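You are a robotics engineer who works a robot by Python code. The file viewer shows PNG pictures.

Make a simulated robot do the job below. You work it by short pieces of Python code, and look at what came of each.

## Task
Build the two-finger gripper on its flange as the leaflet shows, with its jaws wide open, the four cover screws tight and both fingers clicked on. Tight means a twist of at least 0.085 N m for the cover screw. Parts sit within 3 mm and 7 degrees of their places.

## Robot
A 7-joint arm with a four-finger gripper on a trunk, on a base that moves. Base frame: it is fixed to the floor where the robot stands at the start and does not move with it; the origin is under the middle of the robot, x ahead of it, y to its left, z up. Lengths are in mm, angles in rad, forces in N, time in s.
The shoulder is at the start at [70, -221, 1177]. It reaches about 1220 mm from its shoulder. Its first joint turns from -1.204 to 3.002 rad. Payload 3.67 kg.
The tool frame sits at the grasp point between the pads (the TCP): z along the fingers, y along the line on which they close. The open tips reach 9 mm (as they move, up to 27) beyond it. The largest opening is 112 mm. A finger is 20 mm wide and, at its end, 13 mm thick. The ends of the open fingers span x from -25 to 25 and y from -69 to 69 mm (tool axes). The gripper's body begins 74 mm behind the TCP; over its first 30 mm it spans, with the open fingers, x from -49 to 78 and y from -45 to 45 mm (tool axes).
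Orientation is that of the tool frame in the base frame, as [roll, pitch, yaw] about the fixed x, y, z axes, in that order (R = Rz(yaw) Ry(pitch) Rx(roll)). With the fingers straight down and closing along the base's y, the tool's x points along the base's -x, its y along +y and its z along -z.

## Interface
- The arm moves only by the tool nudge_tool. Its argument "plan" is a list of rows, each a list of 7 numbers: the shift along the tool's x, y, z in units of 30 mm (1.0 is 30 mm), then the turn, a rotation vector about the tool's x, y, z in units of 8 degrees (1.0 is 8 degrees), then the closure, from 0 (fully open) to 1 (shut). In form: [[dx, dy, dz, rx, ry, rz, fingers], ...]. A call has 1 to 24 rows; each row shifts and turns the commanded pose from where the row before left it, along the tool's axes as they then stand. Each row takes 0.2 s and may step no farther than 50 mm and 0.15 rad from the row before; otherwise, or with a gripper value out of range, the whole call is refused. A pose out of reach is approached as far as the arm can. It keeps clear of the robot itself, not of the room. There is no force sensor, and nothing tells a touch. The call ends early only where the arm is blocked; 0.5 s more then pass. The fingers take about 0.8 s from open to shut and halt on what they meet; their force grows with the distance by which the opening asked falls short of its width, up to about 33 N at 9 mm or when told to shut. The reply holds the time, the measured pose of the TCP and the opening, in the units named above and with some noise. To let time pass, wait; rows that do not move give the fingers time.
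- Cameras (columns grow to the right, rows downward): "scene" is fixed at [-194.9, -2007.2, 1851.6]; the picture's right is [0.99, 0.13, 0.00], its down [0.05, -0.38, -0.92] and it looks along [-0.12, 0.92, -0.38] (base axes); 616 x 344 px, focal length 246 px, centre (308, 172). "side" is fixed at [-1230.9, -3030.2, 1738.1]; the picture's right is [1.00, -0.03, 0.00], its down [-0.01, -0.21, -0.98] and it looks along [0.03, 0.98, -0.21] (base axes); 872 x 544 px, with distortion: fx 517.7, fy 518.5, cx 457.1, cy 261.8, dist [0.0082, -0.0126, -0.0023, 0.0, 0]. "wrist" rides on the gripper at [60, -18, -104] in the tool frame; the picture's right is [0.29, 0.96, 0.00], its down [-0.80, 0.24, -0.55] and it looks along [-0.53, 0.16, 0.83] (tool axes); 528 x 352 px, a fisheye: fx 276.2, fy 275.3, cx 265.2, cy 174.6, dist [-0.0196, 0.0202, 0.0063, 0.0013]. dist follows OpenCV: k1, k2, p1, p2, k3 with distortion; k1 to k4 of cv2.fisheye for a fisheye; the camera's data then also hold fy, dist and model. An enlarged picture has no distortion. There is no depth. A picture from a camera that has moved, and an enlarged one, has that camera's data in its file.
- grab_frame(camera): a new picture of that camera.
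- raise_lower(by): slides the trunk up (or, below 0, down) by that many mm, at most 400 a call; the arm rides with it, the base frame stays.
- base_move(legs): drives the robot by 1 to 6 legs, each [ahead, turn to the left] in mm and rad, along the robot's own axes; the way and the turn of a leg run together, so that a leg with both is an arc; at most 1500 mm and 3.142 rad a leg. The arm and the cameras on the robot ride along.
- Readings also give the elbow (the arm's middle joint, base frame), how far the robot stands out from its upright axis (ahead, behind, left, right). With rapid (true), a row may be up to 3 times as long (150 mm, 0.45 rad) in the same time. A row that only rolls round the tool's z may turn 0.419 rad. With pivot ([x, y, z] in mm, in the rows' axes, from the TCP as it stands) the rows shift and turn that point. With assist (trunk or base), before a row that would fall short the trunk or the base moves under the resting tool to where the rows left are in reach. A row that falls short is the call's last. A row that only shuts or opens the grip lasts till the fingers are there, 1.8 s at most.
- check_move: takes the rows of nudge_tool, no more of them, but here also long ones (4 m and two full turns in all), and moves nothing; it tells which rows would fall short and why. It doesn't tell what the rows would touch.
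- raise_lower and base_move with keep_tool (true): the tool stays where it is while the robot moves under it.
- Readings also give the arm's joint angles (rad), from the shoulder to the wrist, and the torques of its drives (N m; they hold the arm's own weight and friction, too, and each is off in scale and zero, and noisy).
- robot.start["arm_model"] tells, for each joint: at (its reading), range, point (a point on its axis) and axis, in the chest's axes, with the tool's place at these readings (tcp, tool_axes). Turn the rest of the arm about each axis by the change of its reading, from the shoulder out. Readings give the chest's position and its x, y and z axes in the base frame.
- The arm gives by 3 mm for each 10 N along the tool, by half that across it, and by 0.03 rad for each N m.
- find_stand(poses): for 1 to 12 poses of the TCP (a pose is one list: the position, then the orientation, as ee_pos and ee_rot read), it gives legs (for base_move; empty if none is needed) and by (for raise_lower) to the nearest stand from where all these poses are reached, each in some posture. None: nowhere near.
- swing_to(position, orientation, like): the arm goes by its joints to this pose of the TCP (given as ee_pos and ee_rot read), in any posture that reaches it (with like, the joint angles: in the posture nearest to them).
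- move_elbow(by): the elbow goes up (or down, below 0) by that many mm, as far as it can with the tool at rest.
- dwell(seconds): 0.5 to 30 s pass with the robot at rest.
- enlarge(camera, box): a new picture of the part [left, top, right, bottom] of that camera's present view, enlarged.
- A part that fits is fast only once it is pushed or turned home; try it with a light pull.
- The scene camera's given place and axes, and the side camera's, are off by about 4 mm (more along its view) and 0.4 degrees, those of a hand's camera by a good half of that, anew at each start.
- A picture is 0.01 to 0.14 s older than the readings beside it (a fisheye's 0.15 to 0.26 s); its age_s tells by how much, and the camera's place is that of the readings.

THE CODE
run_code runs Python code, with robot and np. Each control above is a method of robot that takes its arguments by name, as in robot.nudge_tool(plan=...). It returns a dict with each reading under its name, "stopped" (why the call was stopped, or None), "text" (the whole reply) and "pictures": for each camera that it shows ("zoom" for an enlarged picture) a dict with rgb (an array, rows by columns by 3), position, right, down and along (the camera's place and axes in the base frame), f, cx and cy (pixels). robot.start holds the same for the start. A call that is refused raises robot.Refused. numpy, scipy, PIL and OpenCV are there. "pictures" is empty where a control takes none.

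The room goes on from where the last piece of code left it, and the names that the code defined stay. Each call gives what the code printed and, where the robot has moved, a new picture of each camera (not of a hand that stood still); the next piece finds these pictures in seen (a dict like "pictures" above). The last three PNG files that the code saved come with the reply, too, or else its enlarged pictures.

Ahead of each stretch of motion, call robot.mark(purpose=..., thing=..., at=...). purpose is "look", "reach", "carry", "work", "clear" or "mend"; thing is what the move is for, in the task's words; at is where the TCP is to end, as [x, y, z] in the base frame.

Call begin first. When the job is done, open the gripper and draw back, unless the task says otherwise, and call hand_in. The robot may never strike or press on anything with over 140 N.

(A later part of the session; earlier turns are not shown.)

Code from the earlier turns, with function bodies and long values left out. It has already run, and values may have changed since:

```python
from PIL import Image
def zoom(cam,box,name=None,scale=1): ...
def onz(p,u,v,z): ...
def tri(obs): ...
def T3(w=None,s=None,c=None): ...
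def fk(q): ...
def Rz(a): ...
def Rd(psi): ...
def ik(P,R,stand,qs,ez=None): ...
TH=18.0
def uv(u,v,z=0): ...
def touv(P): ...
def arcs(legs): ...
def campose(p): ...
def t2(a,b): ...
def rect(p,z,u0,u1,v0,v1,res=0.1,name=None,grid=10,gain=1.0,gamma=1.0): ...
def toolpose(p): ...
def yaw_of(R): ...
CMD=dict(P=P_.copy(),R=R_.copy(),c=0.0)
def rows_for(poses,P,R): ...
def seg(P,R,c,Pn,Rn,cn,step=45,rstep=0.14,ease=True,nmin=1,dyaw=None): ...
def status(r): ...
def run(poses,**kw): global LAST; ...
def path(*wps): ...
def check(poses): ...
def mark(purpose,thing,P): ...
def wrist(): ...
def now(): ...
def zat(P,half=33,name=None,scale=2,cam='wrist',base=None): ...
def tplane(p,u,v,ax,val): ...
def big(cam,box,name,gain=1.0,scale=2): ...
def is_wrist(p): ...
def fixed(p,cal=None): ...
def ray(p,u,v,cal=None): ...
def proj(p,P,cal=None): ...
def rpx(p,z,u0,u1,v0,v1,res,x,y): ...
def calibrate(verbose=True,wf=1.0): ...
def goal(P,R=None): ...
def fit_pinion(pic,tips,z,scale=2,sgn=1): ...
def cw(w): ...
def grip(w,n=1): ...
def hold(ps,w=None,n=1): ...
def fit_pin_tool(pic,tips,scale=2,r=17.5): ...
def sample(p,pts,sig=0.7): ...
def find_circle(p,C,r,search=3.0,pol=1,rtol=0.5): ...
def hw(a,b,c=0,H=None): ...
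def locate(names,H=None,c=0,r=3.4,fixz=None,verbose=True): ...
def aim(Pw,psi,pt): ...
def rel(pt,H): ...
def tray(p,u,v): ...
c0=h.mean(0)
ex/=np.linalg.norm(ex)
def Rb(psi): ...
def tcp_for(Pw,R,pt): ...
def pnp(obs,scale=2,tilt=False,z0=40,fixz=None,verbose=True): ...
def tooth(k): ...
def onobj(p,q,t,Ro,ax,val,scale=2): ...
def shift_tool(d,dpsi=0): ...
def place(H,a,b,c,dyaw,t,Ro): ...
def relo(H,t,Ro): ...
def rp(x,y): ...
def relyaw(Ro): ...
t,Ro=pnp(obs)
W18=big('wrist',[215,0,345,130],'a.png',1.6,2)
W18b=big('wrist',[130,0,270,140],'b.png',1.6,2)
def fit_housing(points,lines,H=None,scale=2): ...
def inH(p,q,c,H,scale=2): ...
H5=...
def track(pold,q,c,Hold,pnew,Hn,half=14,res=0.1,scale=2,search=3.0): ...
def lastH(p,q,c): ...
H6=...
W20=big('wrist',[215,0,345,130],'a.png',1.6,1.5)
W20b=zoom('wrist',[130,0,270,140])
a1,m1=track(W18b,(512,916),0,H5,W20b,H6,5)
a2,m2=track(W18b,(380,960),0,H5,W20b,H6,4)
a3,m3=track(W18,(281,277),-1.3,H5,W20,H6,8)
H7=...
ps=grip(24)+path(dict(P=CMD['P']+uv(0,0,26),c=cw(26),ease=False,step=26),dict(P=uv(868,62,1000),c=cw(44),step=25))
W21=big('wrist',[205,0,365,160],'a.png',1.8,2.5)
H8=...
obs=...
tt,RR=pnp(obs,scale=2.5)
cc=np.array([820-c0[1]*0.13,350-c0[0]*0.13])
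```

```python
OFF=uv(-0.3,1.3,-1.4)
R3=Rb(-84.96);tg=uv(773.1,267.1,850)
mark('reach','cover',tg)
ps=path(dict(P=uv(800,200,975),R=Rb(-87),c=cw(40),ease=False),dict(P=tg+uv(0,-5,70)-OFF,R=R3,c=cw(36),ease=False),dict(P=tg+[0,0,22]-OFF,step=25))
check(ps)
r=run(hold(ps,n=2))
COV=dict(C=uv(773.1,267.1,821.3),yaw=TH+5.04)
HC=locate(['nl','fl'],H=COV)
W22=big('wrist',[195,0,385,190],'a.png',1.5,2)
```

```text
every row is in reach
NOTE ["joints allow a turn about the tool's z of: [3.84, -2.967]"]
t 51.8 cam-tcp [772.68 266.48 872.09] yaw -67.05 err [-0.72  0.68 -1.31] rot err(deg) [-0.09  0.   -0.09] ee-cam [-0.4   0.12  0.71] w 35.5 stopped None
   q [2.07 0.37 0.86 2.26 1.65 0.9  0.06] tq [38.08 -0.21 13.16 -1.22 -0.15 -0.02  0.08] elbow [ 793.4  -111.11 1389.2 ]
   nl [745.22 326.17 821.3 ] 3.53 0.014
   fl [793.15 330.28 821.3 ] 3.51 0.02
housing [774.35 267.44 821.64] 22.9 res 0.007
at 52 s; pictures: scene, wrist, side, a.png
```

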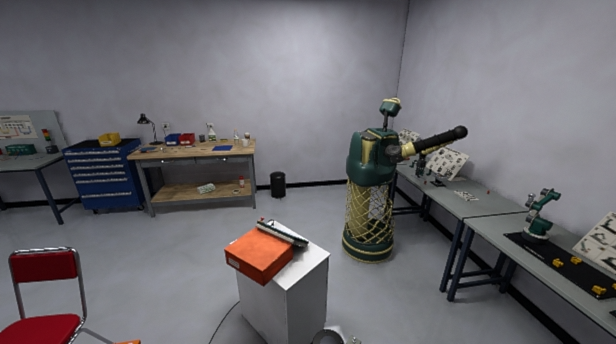

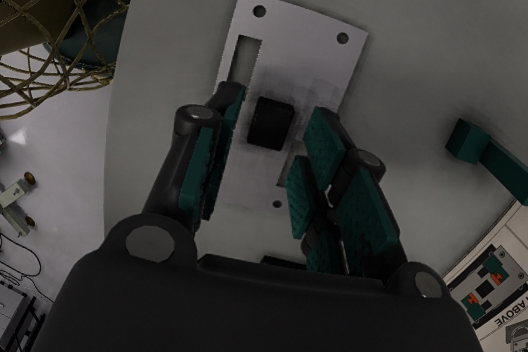

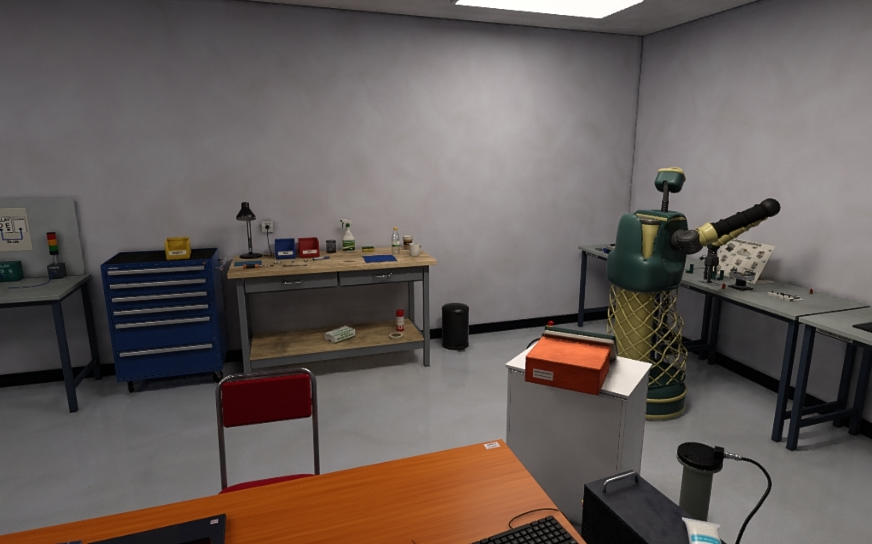

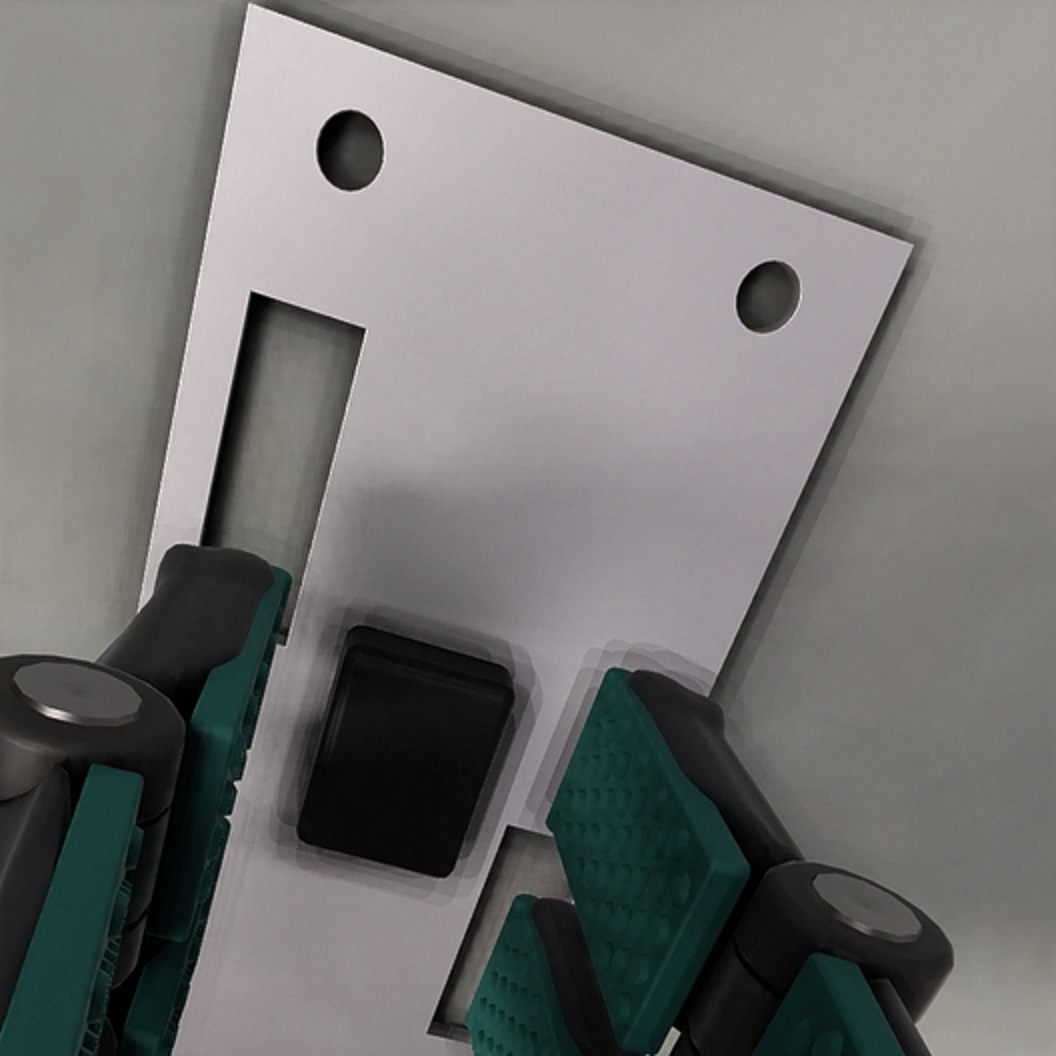

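```python
g=aim(HC['C'],HC['yaw']-90,[0,0,28.9])
r=run(hold(hold(path(dict(**g,step=11,c=cw(31)))),10))
HC2=locate(['nl','fl'],H=HC)
Pm,Rm=now();t=Rm.T@(HC2['C']-Pm);Ro=Rm.T@Rz(HC2['yaw']);print(t,relyaw(Ro))
W23=big('wrist',[195,0,385,190],'a.png',1.5,1.5)
```

```text
NOTE ["joints allow a turn about the tool's z of: [3.84, -2.967]"]
t 53.0 cam-tcp [773.93 267.45 850.51] yaw -66.97 err [-1.14  0.64 -1.34] rot err(deg) [0.04 0.12 0.04] ee-cam [-2.19  0.38  0.49] w 22.0 stopped None
   q [2.04 0.35 0.84 2.24 1.61 0.88 0.08] tq [37.91 -0.39 12.53 -1.09 -0.17  0.05  0.12] elbow [ 804.3  -102.46 1380.6 ]
   nl [744.89 326.24 821.64] 3.54 0.006
   fl [792.66 330.38 821.64] 3.5 0.005
housing [774.07 267.54 821.5 ] 22.96 res 0.003
[ 0.05  0.21 29.01] 89.9284176252975
at 53 s; pictures: scene, wrist, side, a.png
```

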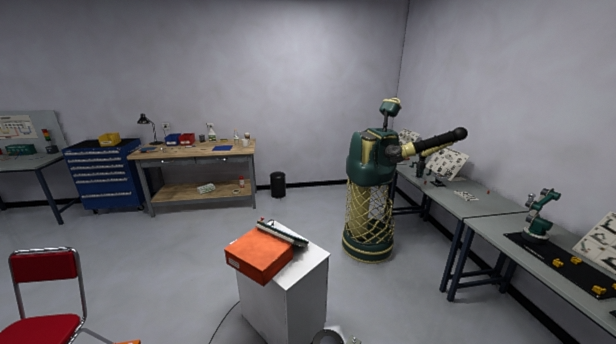

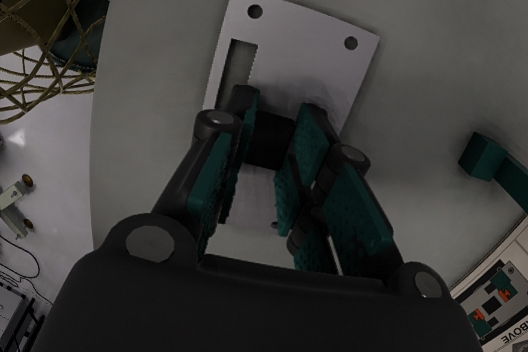

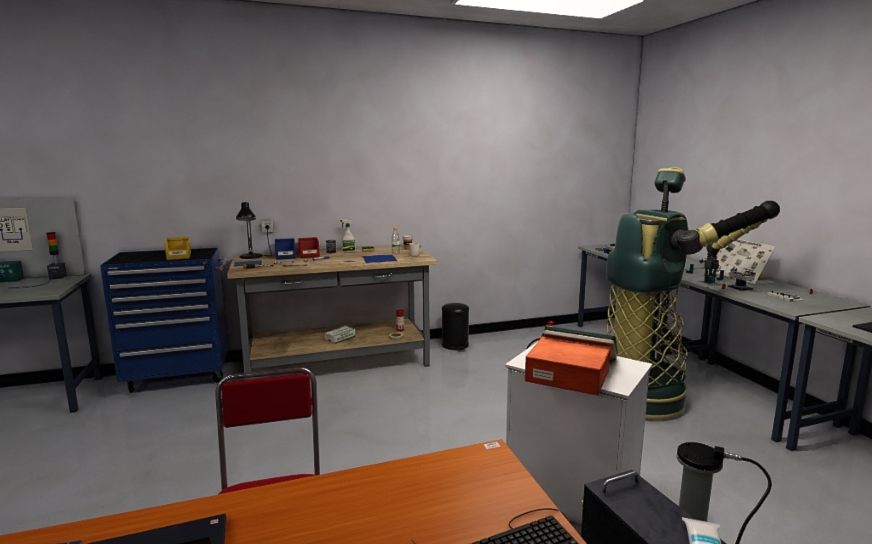

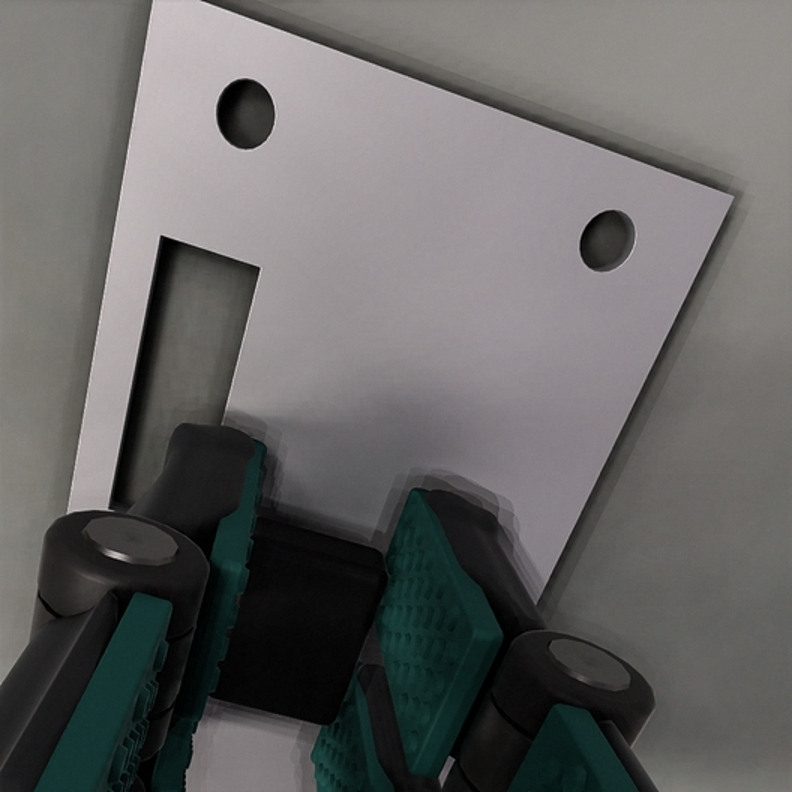

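```python
HOUS=dict(C=uv(865.7,88.4,916.0),yaw=17.25)
g=place(HOUS,0,0,21,0,t,Ro)
mark('carry','cover',g['P']-[0,0,17])
P0=CMD['P']
ps=path(dict(P=P0+[0,0,25],step=25,ease=False),dict(P=P0+uv(5,-15,110),step=45,ease=False),dict(P=uv(800,205,985),R=Rb(-87),ease=False),dict(P=g['P']+uv(-8,16,16),R=g['R'],ease=False),dict(**g,step=13))
print(len(ps));check(ps)
r=run(hold(ps,n=2))
W24=big('wrist',[210,0,300,90],'a.png',1.5,2)
W24b=big('wrist',[230,130,330,250],'b.png',1.8,1.5)
```

```text
10
every row is in reach
NOTE ["joints allow a turn about the tool's z of: [4.189, -2.618]"]
t 55.7 cam-tcp [866.44  89.19 967.3 ] yaw -72.44 err [-0.26  1.51 -0.05] rot err(deg) [-0.17 -0.07  0.27] ee-cam [-0.09 -0.05 -0.8 ] w 22.0 stopped None
   q [ 2.24  0.78  0.79  2.18  1.82  1.1  -0.37] tq [ 35.18 -10.8   15.21  -3.75  -0.11   0.06   0.16] elbow [ 670.86 -295.36 1399.9 ]
at 56 s; pictures: scene, wrist, side, a.png, b.png
```

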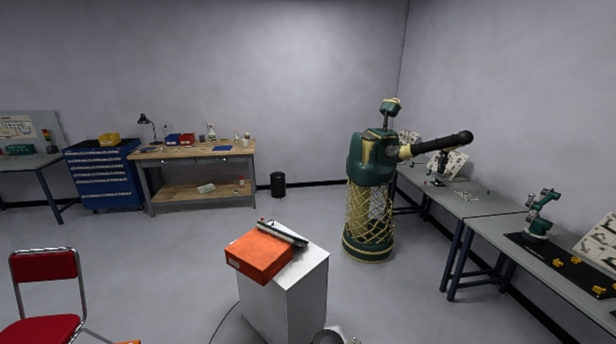

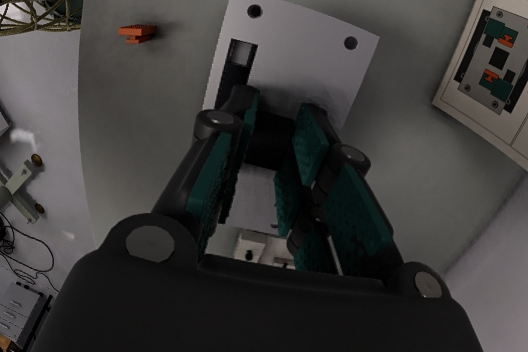

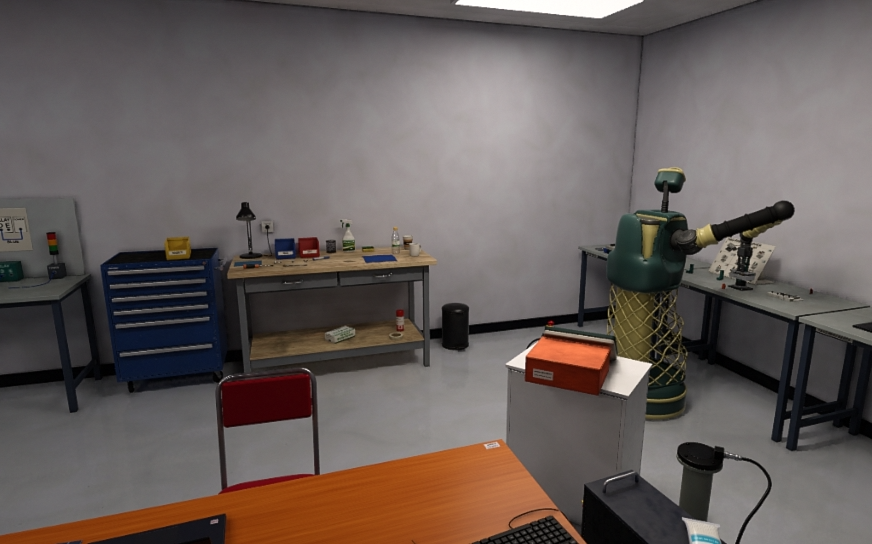

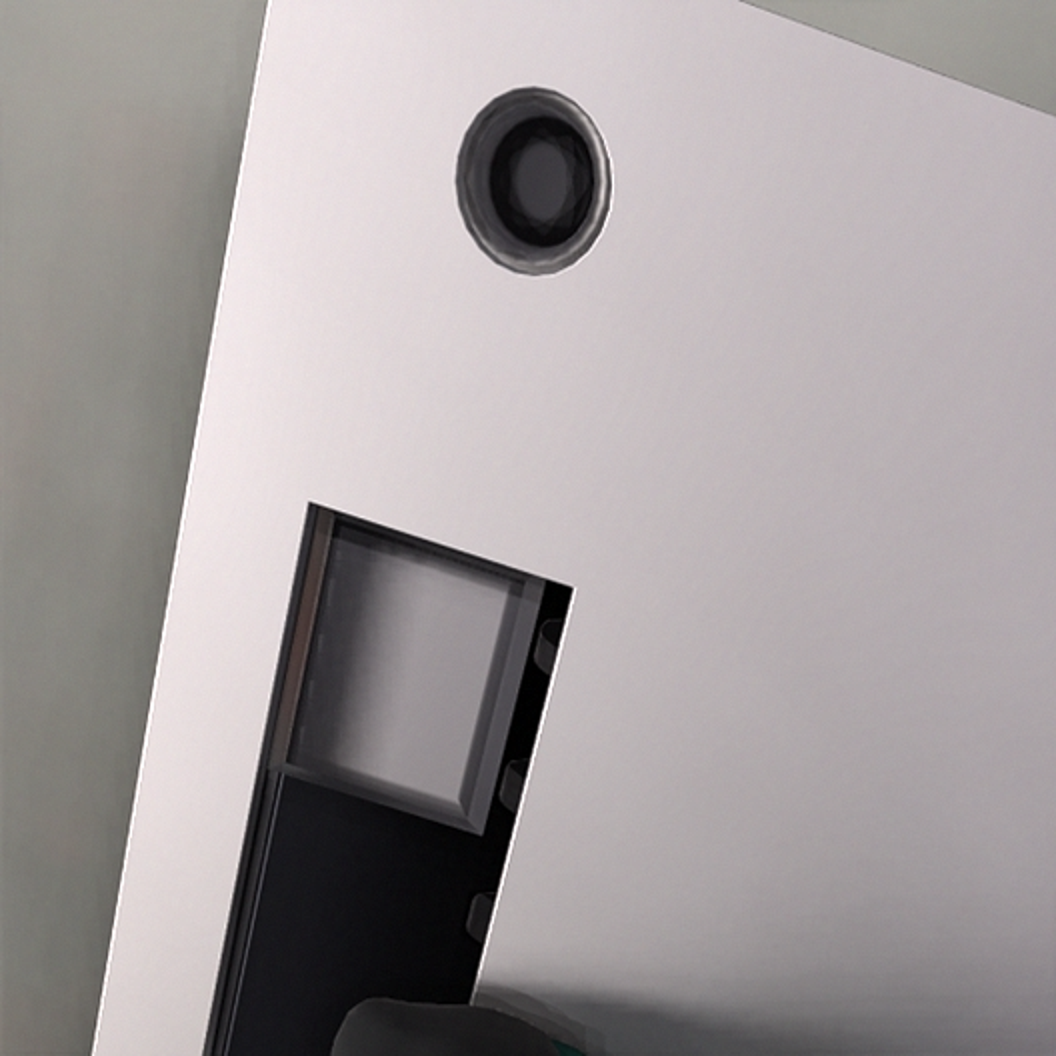

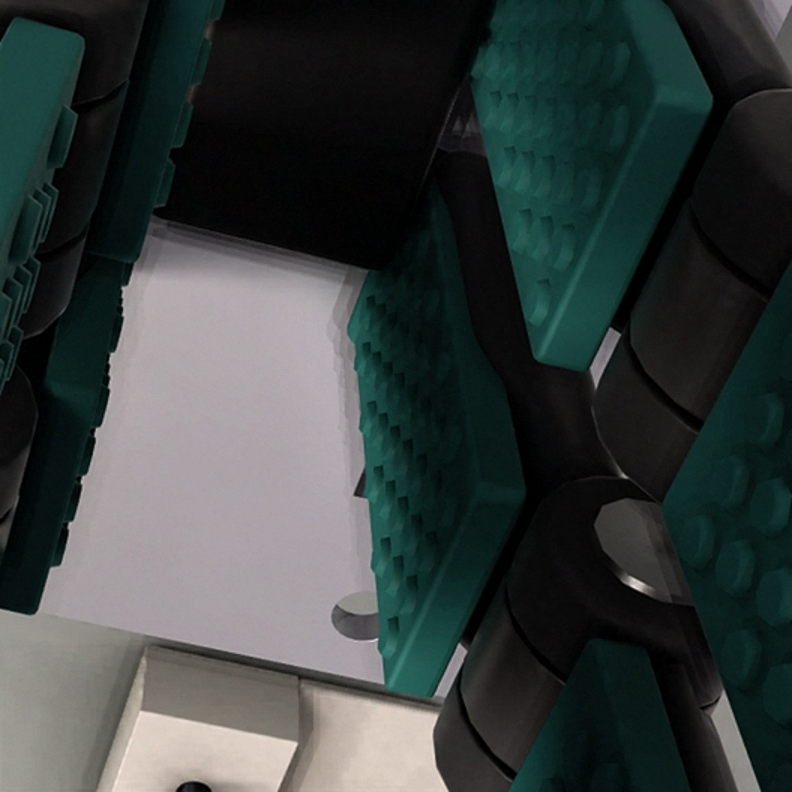

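```python
print('slot',onobj(W24,(309,501),t,Ro,2,0),onobj(W24,(575,588),t,Ro,2,0),'cover hole',onobj(W24,(535,181),t,Ro,2,0))
for h in (21,22.3):
    print(h,'stud',onobj(W24,(485,834),t,Ro,2,12.5-h),onobj(W24,(273,769),t,Ro,2,12.5-h),onobj(W24,(543,579),t,Ro,2,12.5-h),'hole bottom',onobj(W24,(541,181),t,Ro,2,-h-18))
print(onobj(W24,(541,115),t,Ro,2,-40),onobj(W24,(541,248),t,Ro,2,-40))
relo(HOUS,t,Ro)
Image.new('RGB',(8,8)).save('a.png')
```

```text
slot [-31.21  45.67   0.  ] [-17.88  45.64   0.  ] cover hole [-24.04  61.08   0.  ]
21 stud [-19.29  31.6   -8.5 ] [-31.15  31.61  -8.5 ] [-19.49  44.61  -8.5 ] hole bottom [-25.04  61.26 -39.  ]
22.3 stud [-19.29  31.33  -9.8 ] [-31.26  31.34  -9.8 ] [-19.49  44.46  -9.8 ] hole bottom [-25.08  61.27 -40.3 ]
[-25.9   64.34 -40.  ] [-24.21  58.07 -40.  ]
object in housing [ 0.97  0.77 22.29] yaw 0.23 up axis tilt [-0.19  0.21]
at 56 s; pictures: a.png
```

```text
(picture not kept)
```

```python
Rn=Rz(-0.15)@CMD['R']
r=run(hold(path(dict(P=CMD['P']+uv(-1.25,0.05,-3),R=Rn),dict(P=CMD['P']+uv(-1.25,-0.1,-11),step=4,ease=False)),n=2))
W25=big('wrist',[210,0,300,90],'a.png',1.5,2)
```

```text
NOTE ["joints allow a turn about the tool's z of: [4.189, -2.618]"]
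t 56.9 cam-tcp [865.45  89.3  954.14] yaw -73.12 err [ 0.01  1.71 -2.21] rot err(deg) [-0.03 -0.02 -0.26] ee-cam [-0.77 -0.45  1.16] w 22.0 stopped None
   q [ 2.23  0.77  0.78  2.19  1.8   1.08 -0.35] tq [35.38 -9.96 15.58 -3.32 -0.21 -0.05  0.1 ] elbow [ 677.48 -296.99 1393.6 ]
at 57 s; pictures: scene, wrist, side, a.png
```

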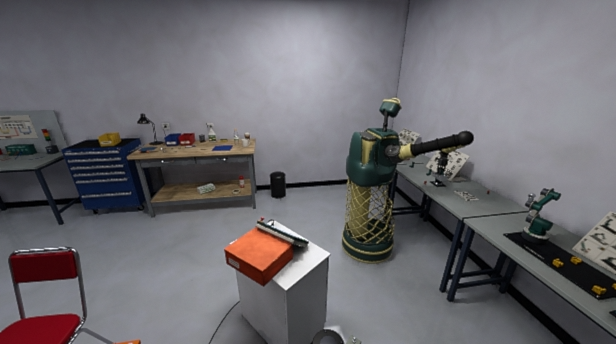

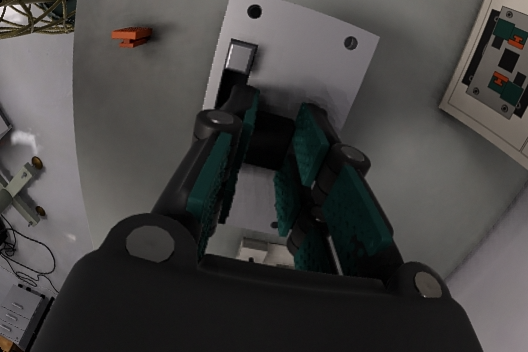

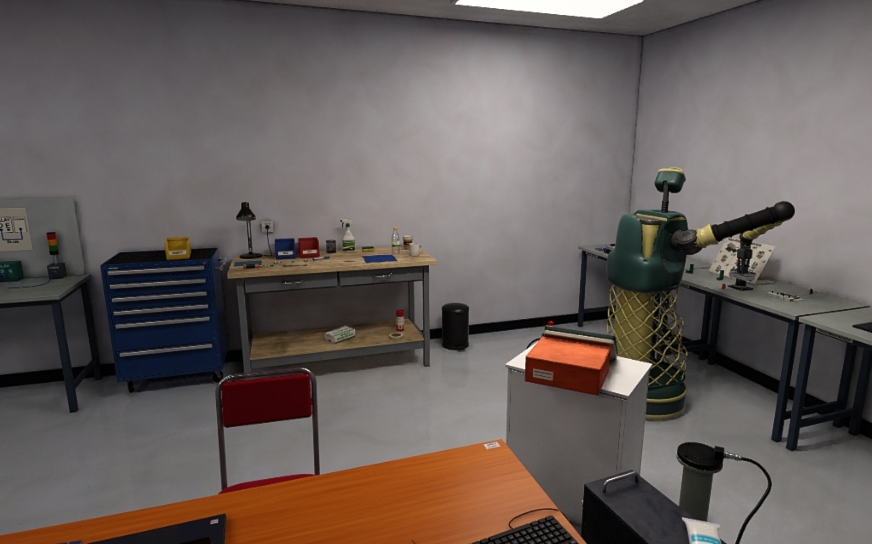

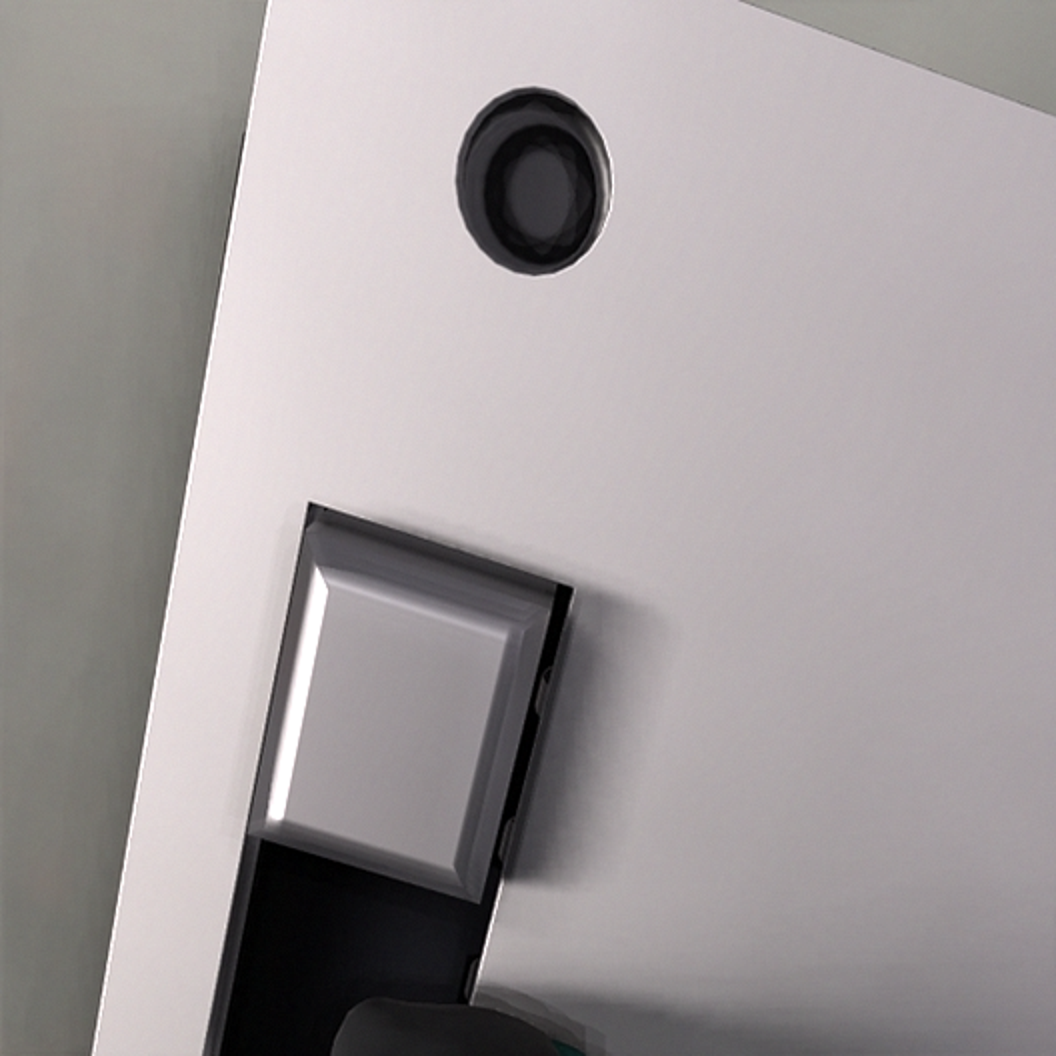

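```python
hb=onobj(W25,(539,194),t,Ro,2,-28.5);print(hb,onobj(W25,(480,904),t,Ro,2,2))
d=hb[:2]-[-24.04,61.08];print(d)
Rn=Rz(0.15)@CMD['R']
r=run(hold(path(dict(P=CMD['P']+uv(d[0]+0.16,d[1],-3),R=Rn),dict(P=CMD['P']+uv(d[0]+0.16,d[1],-7.3),step=2.5,ease=False)),n=2))
W26=big('wrist',[210,0,300,90],'a.png',1.5,1.5)
W26b=big('wrist',[300,0,390,90],'b.png',1.5,1.5)
W26c=big('wrist',[240,195,300,255],'c.png',1.5,1)
```

```text
[-24.65  60.63 -28.5 ] [-18.71  30.38   2.  ]
[-0.61 -0.45]
NOTE ["joints allow a turn about the tool's z of: [4.189, -2.618]"]
t 58.0 cam-tcp [864.11  89.4  949.46] yaw -73.09 err [-0.89  2.26  0.41] rot err(deg) [ 0.02  0.04 -0.38] ee-cam [-0.22 -1.35 -0.66] w 22.0 stopped None
   q [ 2.22  0.77  0.77  2.19  1.8   1.07 -0.35] tq [31.61 -9.73 12.95 -2.85 -0.25 -0.17  0.01] elbow [ 679.06 -292.77 1391.2 ]
at 58 s; pictures: scene, wrist, side, a.png, b.png, c.png
```

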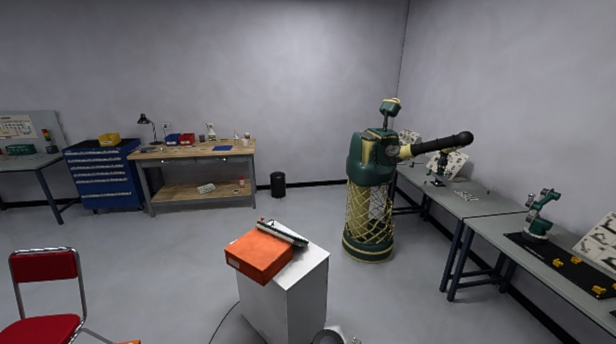

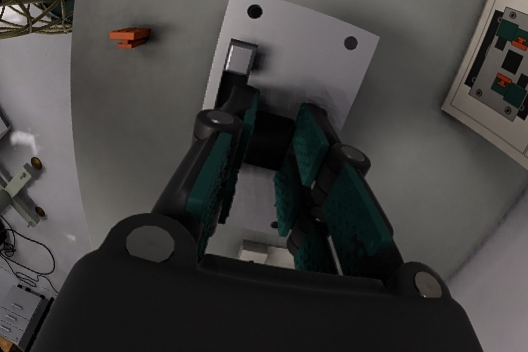

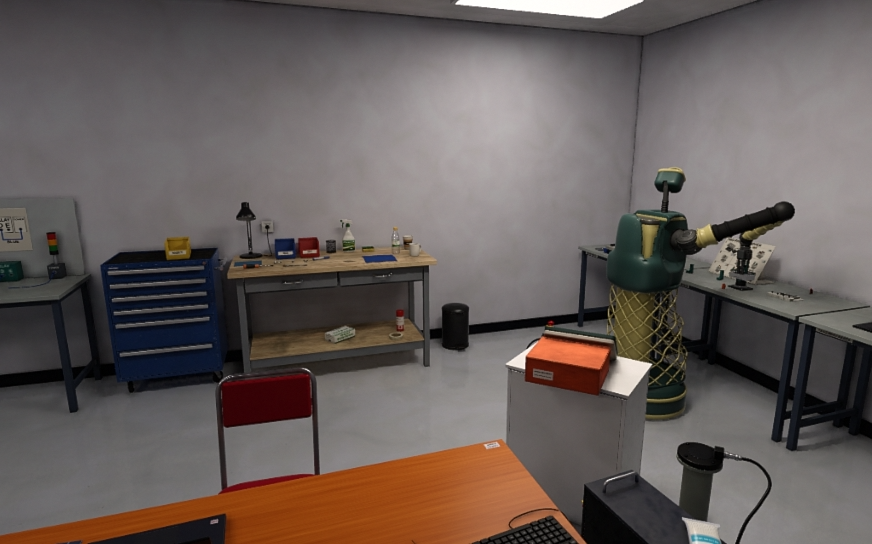

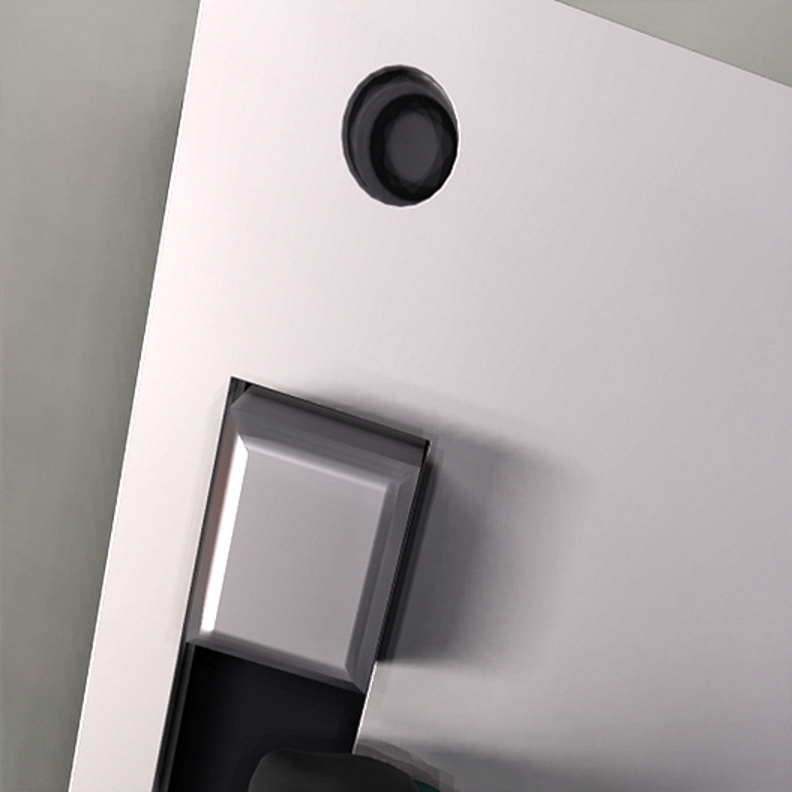

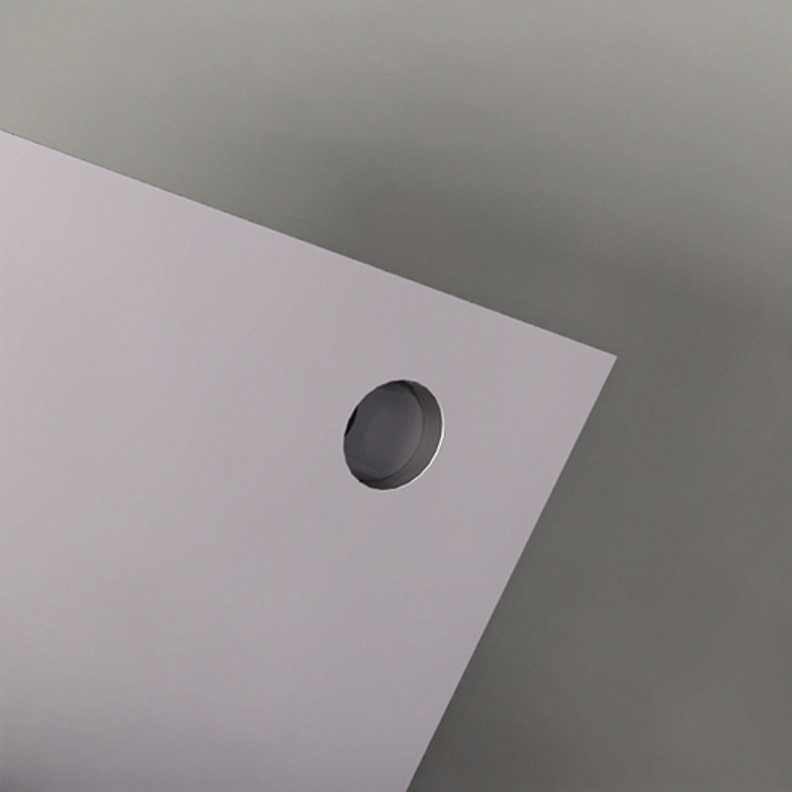

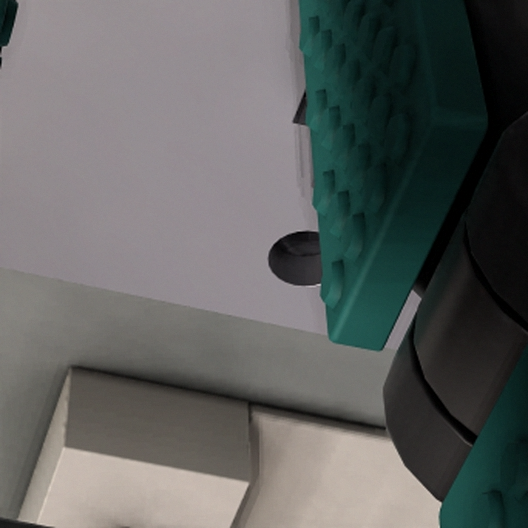

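```python
hb=onobj(W26,(412,146),t,Ro,2,-22,1.5);print(hb)
r=run(hold(path(dict(P=CMD['P']+uv(0,-0.55,1.1))),n=1))
W26=big('wrist',[210,0,300,90],'a.png',1.5,1.5)
mark('clear','cover',CMD['P']+[0,0,45])
ps=grip(30)+path(dict(P=CMD['P']+uv(0,0,22),c=cw(30),ease=False,step=22),dict(P=CMD['P']+uv(0,-12,55),c=cw(30),step=25))
ps[1]=(ps[1][0],ps[1][1],cw(30))
r=run(hold(ps,n=2))
W27=big('wrist',[205,0,365,190],'b.png',1.5,2)
```

```text
[-23.91  60.76 -22.  ]
NOTE ["joints allow a turn about the tool's z of: [4.189, -2.618]"]
t 58.5 cam-tcp [864.1   89.32 949.46] yaw -73.08 err [-0.89  2.74 -0.69] rot err(deg) [ 0.03  0.03 -0.37] ee-cam [-0.21 -1.27 -0.66] w 22.0 stopped None
   q [ 2.22  0.77  0.77  2.19  1.8   1.07 -0.35] tq [32.87 -9.99 13.06 -2.96 -0.57 -0.23  0.15] elbow [ 679.06 -292.77 1391.2 ]
NOTE ["joints allow a turn about the tool's z of: [4.189, -2.618]"]
t 60.1 cam-tcp [ 864.12   77.9  1004.6 ] yaw -72.54 err [-0.87  3.31 -0.54] rot err(deg) [ 0.01 -0.05  0.17] ee-cam [ 1.4  -0.68 -0.2 ] w 29.5 stopped None
   q [ 2.29  0.81  0.81  2.18  1.87  1.16 -0.41] tq [ 32.63 -11.84  14.95  -4.59  -0.07   0.06   0.08] elbow [ 651.27 -313.92 1409.  ]
at 60 s; pictures: scene, wrist, side, a.png, b.png
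```

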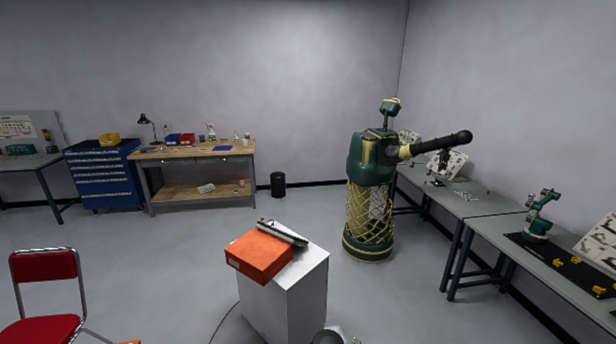

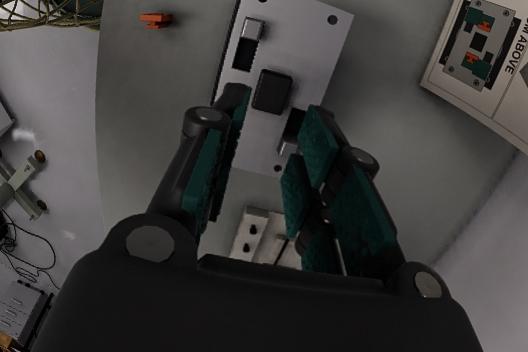

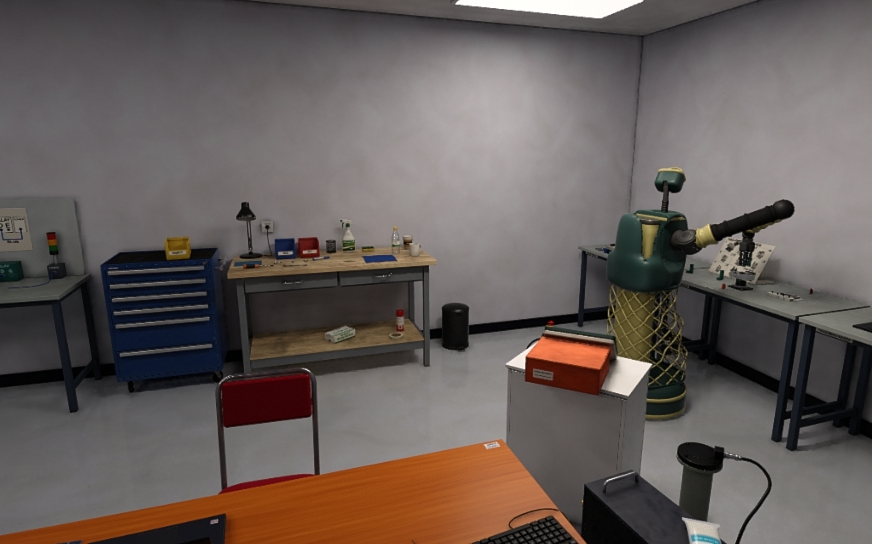

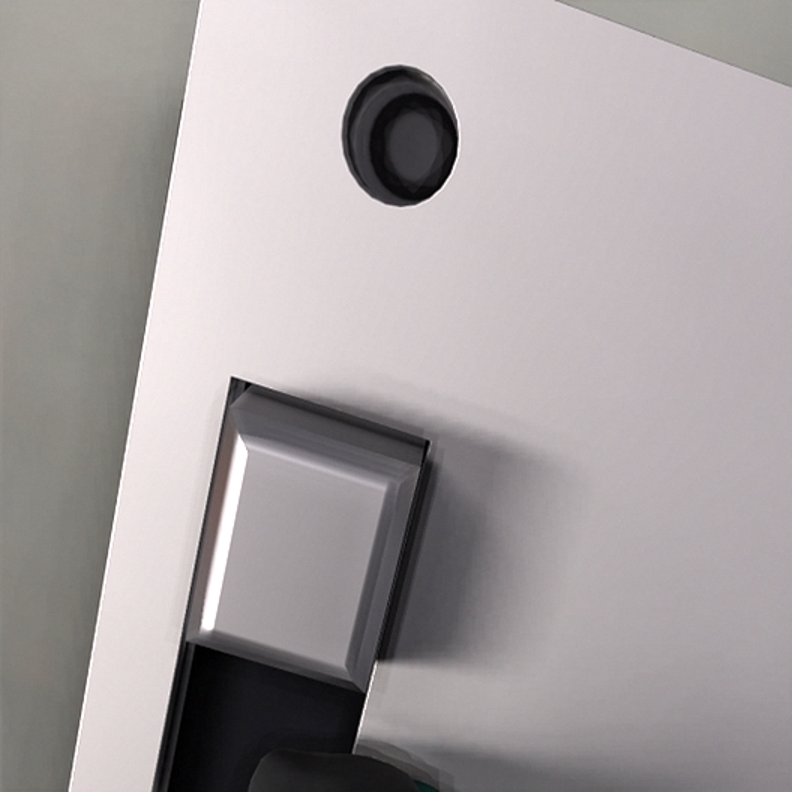

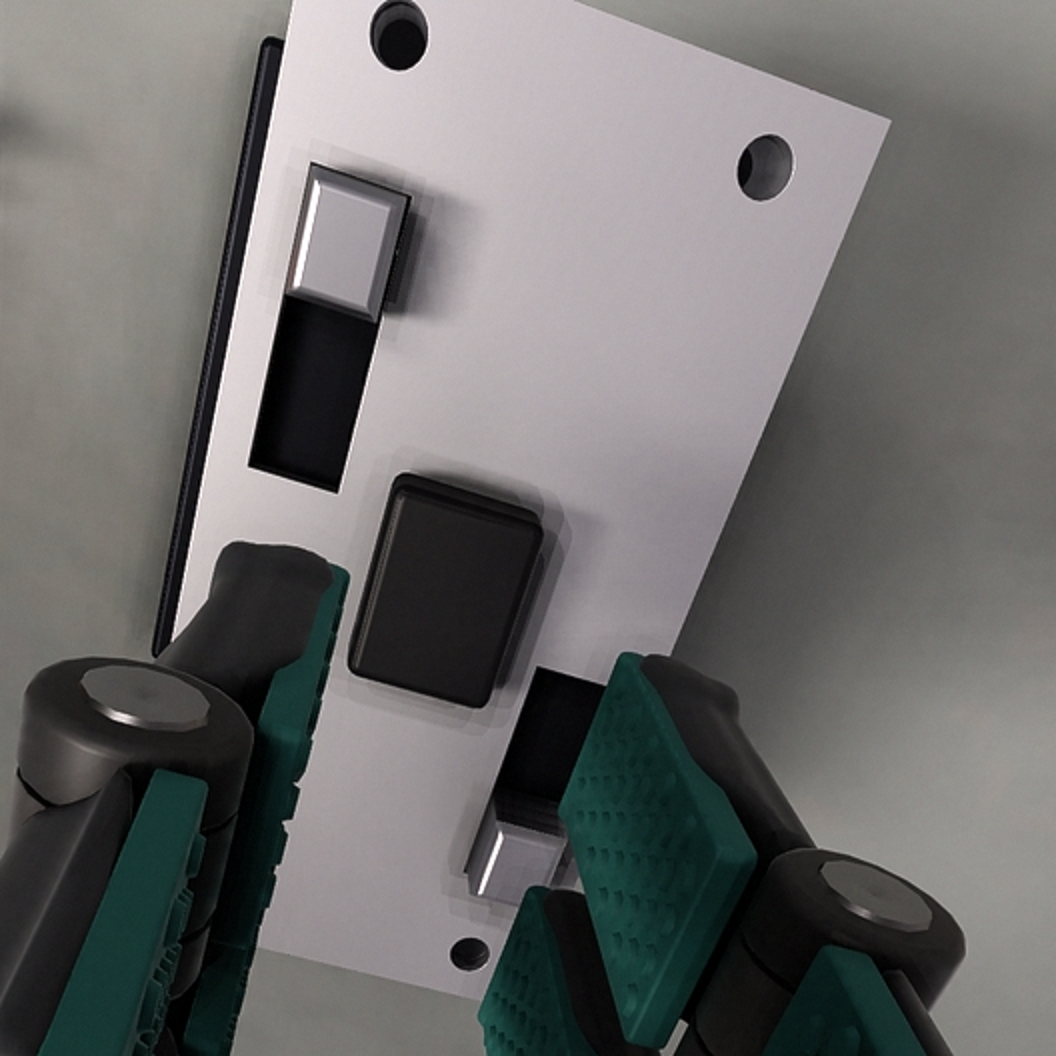

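```python
zoom('side',[724,262,760,290],'a.png',1.2)
W28=big('wrist',[225,195,305,275],'b.png',1.6,2)
HC3=locate(['nl','fl','fr'],c=4,r=3.5)
print(touv(onz(wrist(),252,229,843)),touv(onz(wrist(),246,246,843)))
```

```text
nl [841.55 149.99 920.  ] 3.53 0.012
   fl [889.7  149.46 920.  ] 3.52 0.006
   fr [888.33  27.29 920.  ] 3.51 0.022
housing [864.92  88.72 916.34] 17.38 res 0.028
[ 900.63 -120.09  843.  ] [ 900.69 -156.5   843.  ]
at 60 s; pictures: a.png, b.png
```

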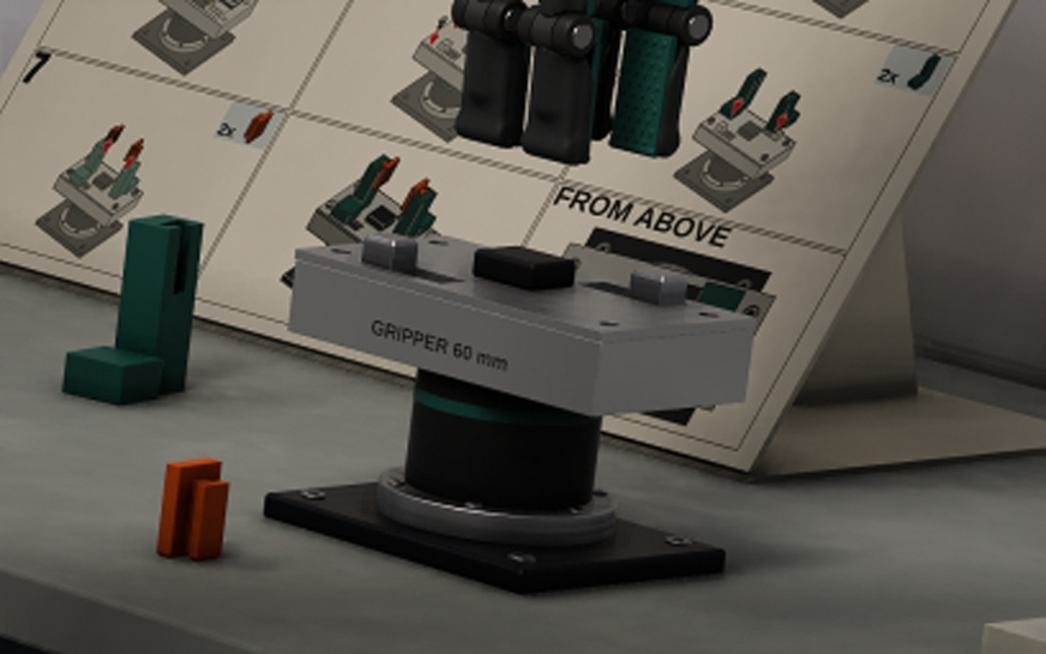

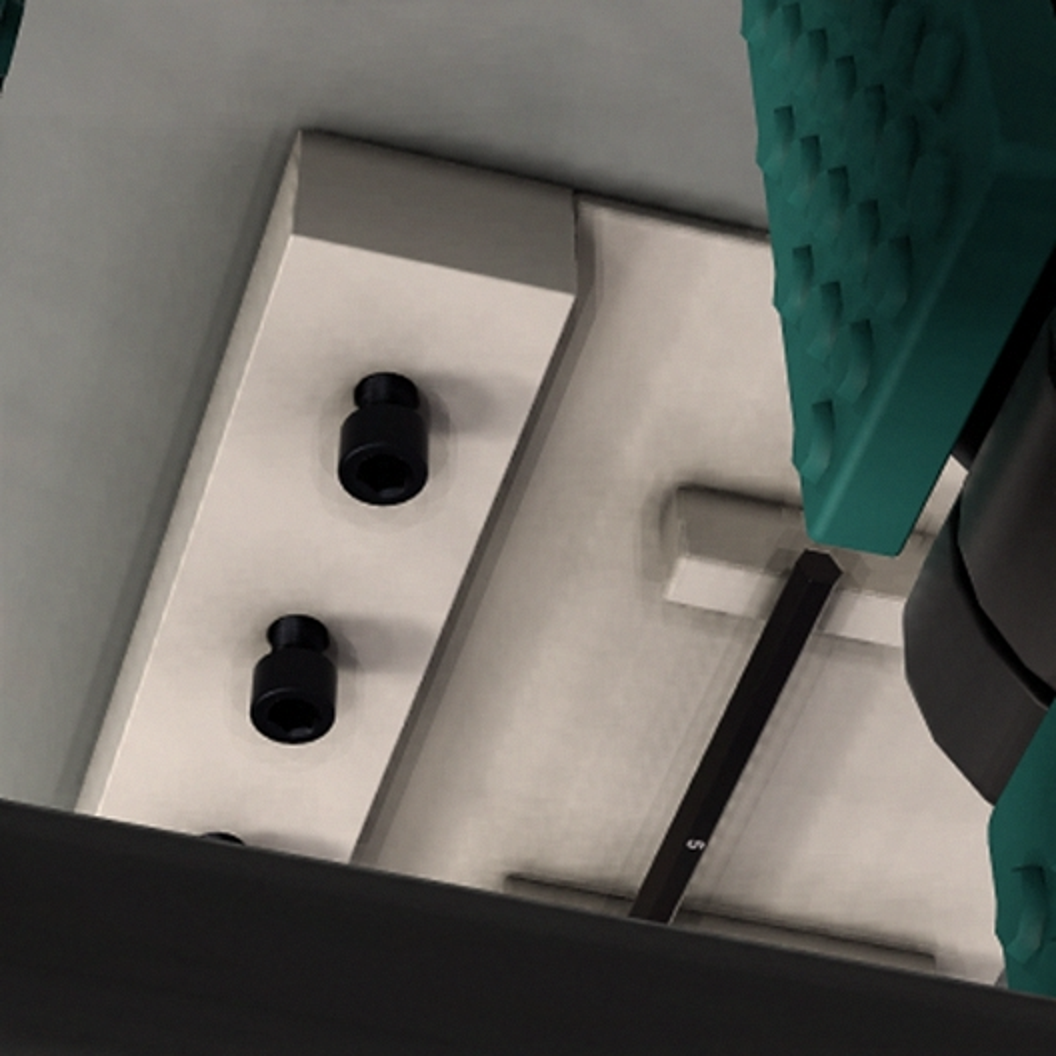

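```python
OFF=uv(-0.5,2.0,-1.0)
R4=Rb(0);tg=tcp_for(uv(900.6,-120,843),R4,[11,0,22])
mark('reach','first cover screw',tg)
ps=path(dict(P=uv(895,-60,985),R=Rb(-45),c=cw(26),ease=False),dict(P=tg+uv(0,8,70)-OFF,R=Rb(-8),c=cw(24),ease=False),dict(P=tg+[0,0,22]-OFF,R=R4,step=25))
print(len(ps));check(ps)
r=run(hold(ps,n=2))
W29=big('wrist',[230,65,310,145],'a.png',1.6,2)
```

```text
13
every row is in reach
NOTE ["joints allow a turn about the tool's z of: [6.109, -0.524]"]
t 63.3 cam-tcp [ 911.2  -121.22  887.03] yaw 17.85 err [-0.9   0.78 -0.97] rot err(deg) [ 0.17  0.02 -0.15] ee-cam [ 0.22  1.51 -0.33] w 24.4 stopped None
   q [ 2.14  1.13  0.73  2.02  1.66  1.18 -2.34] tq [ 30.65 -15.76  16.75  -1.13  -0.21  -0.03   0.11] elbow [ 575.29 -415.41 1287.6 ]
at 63 s; pictures: scene, wrist, side, a.png
```

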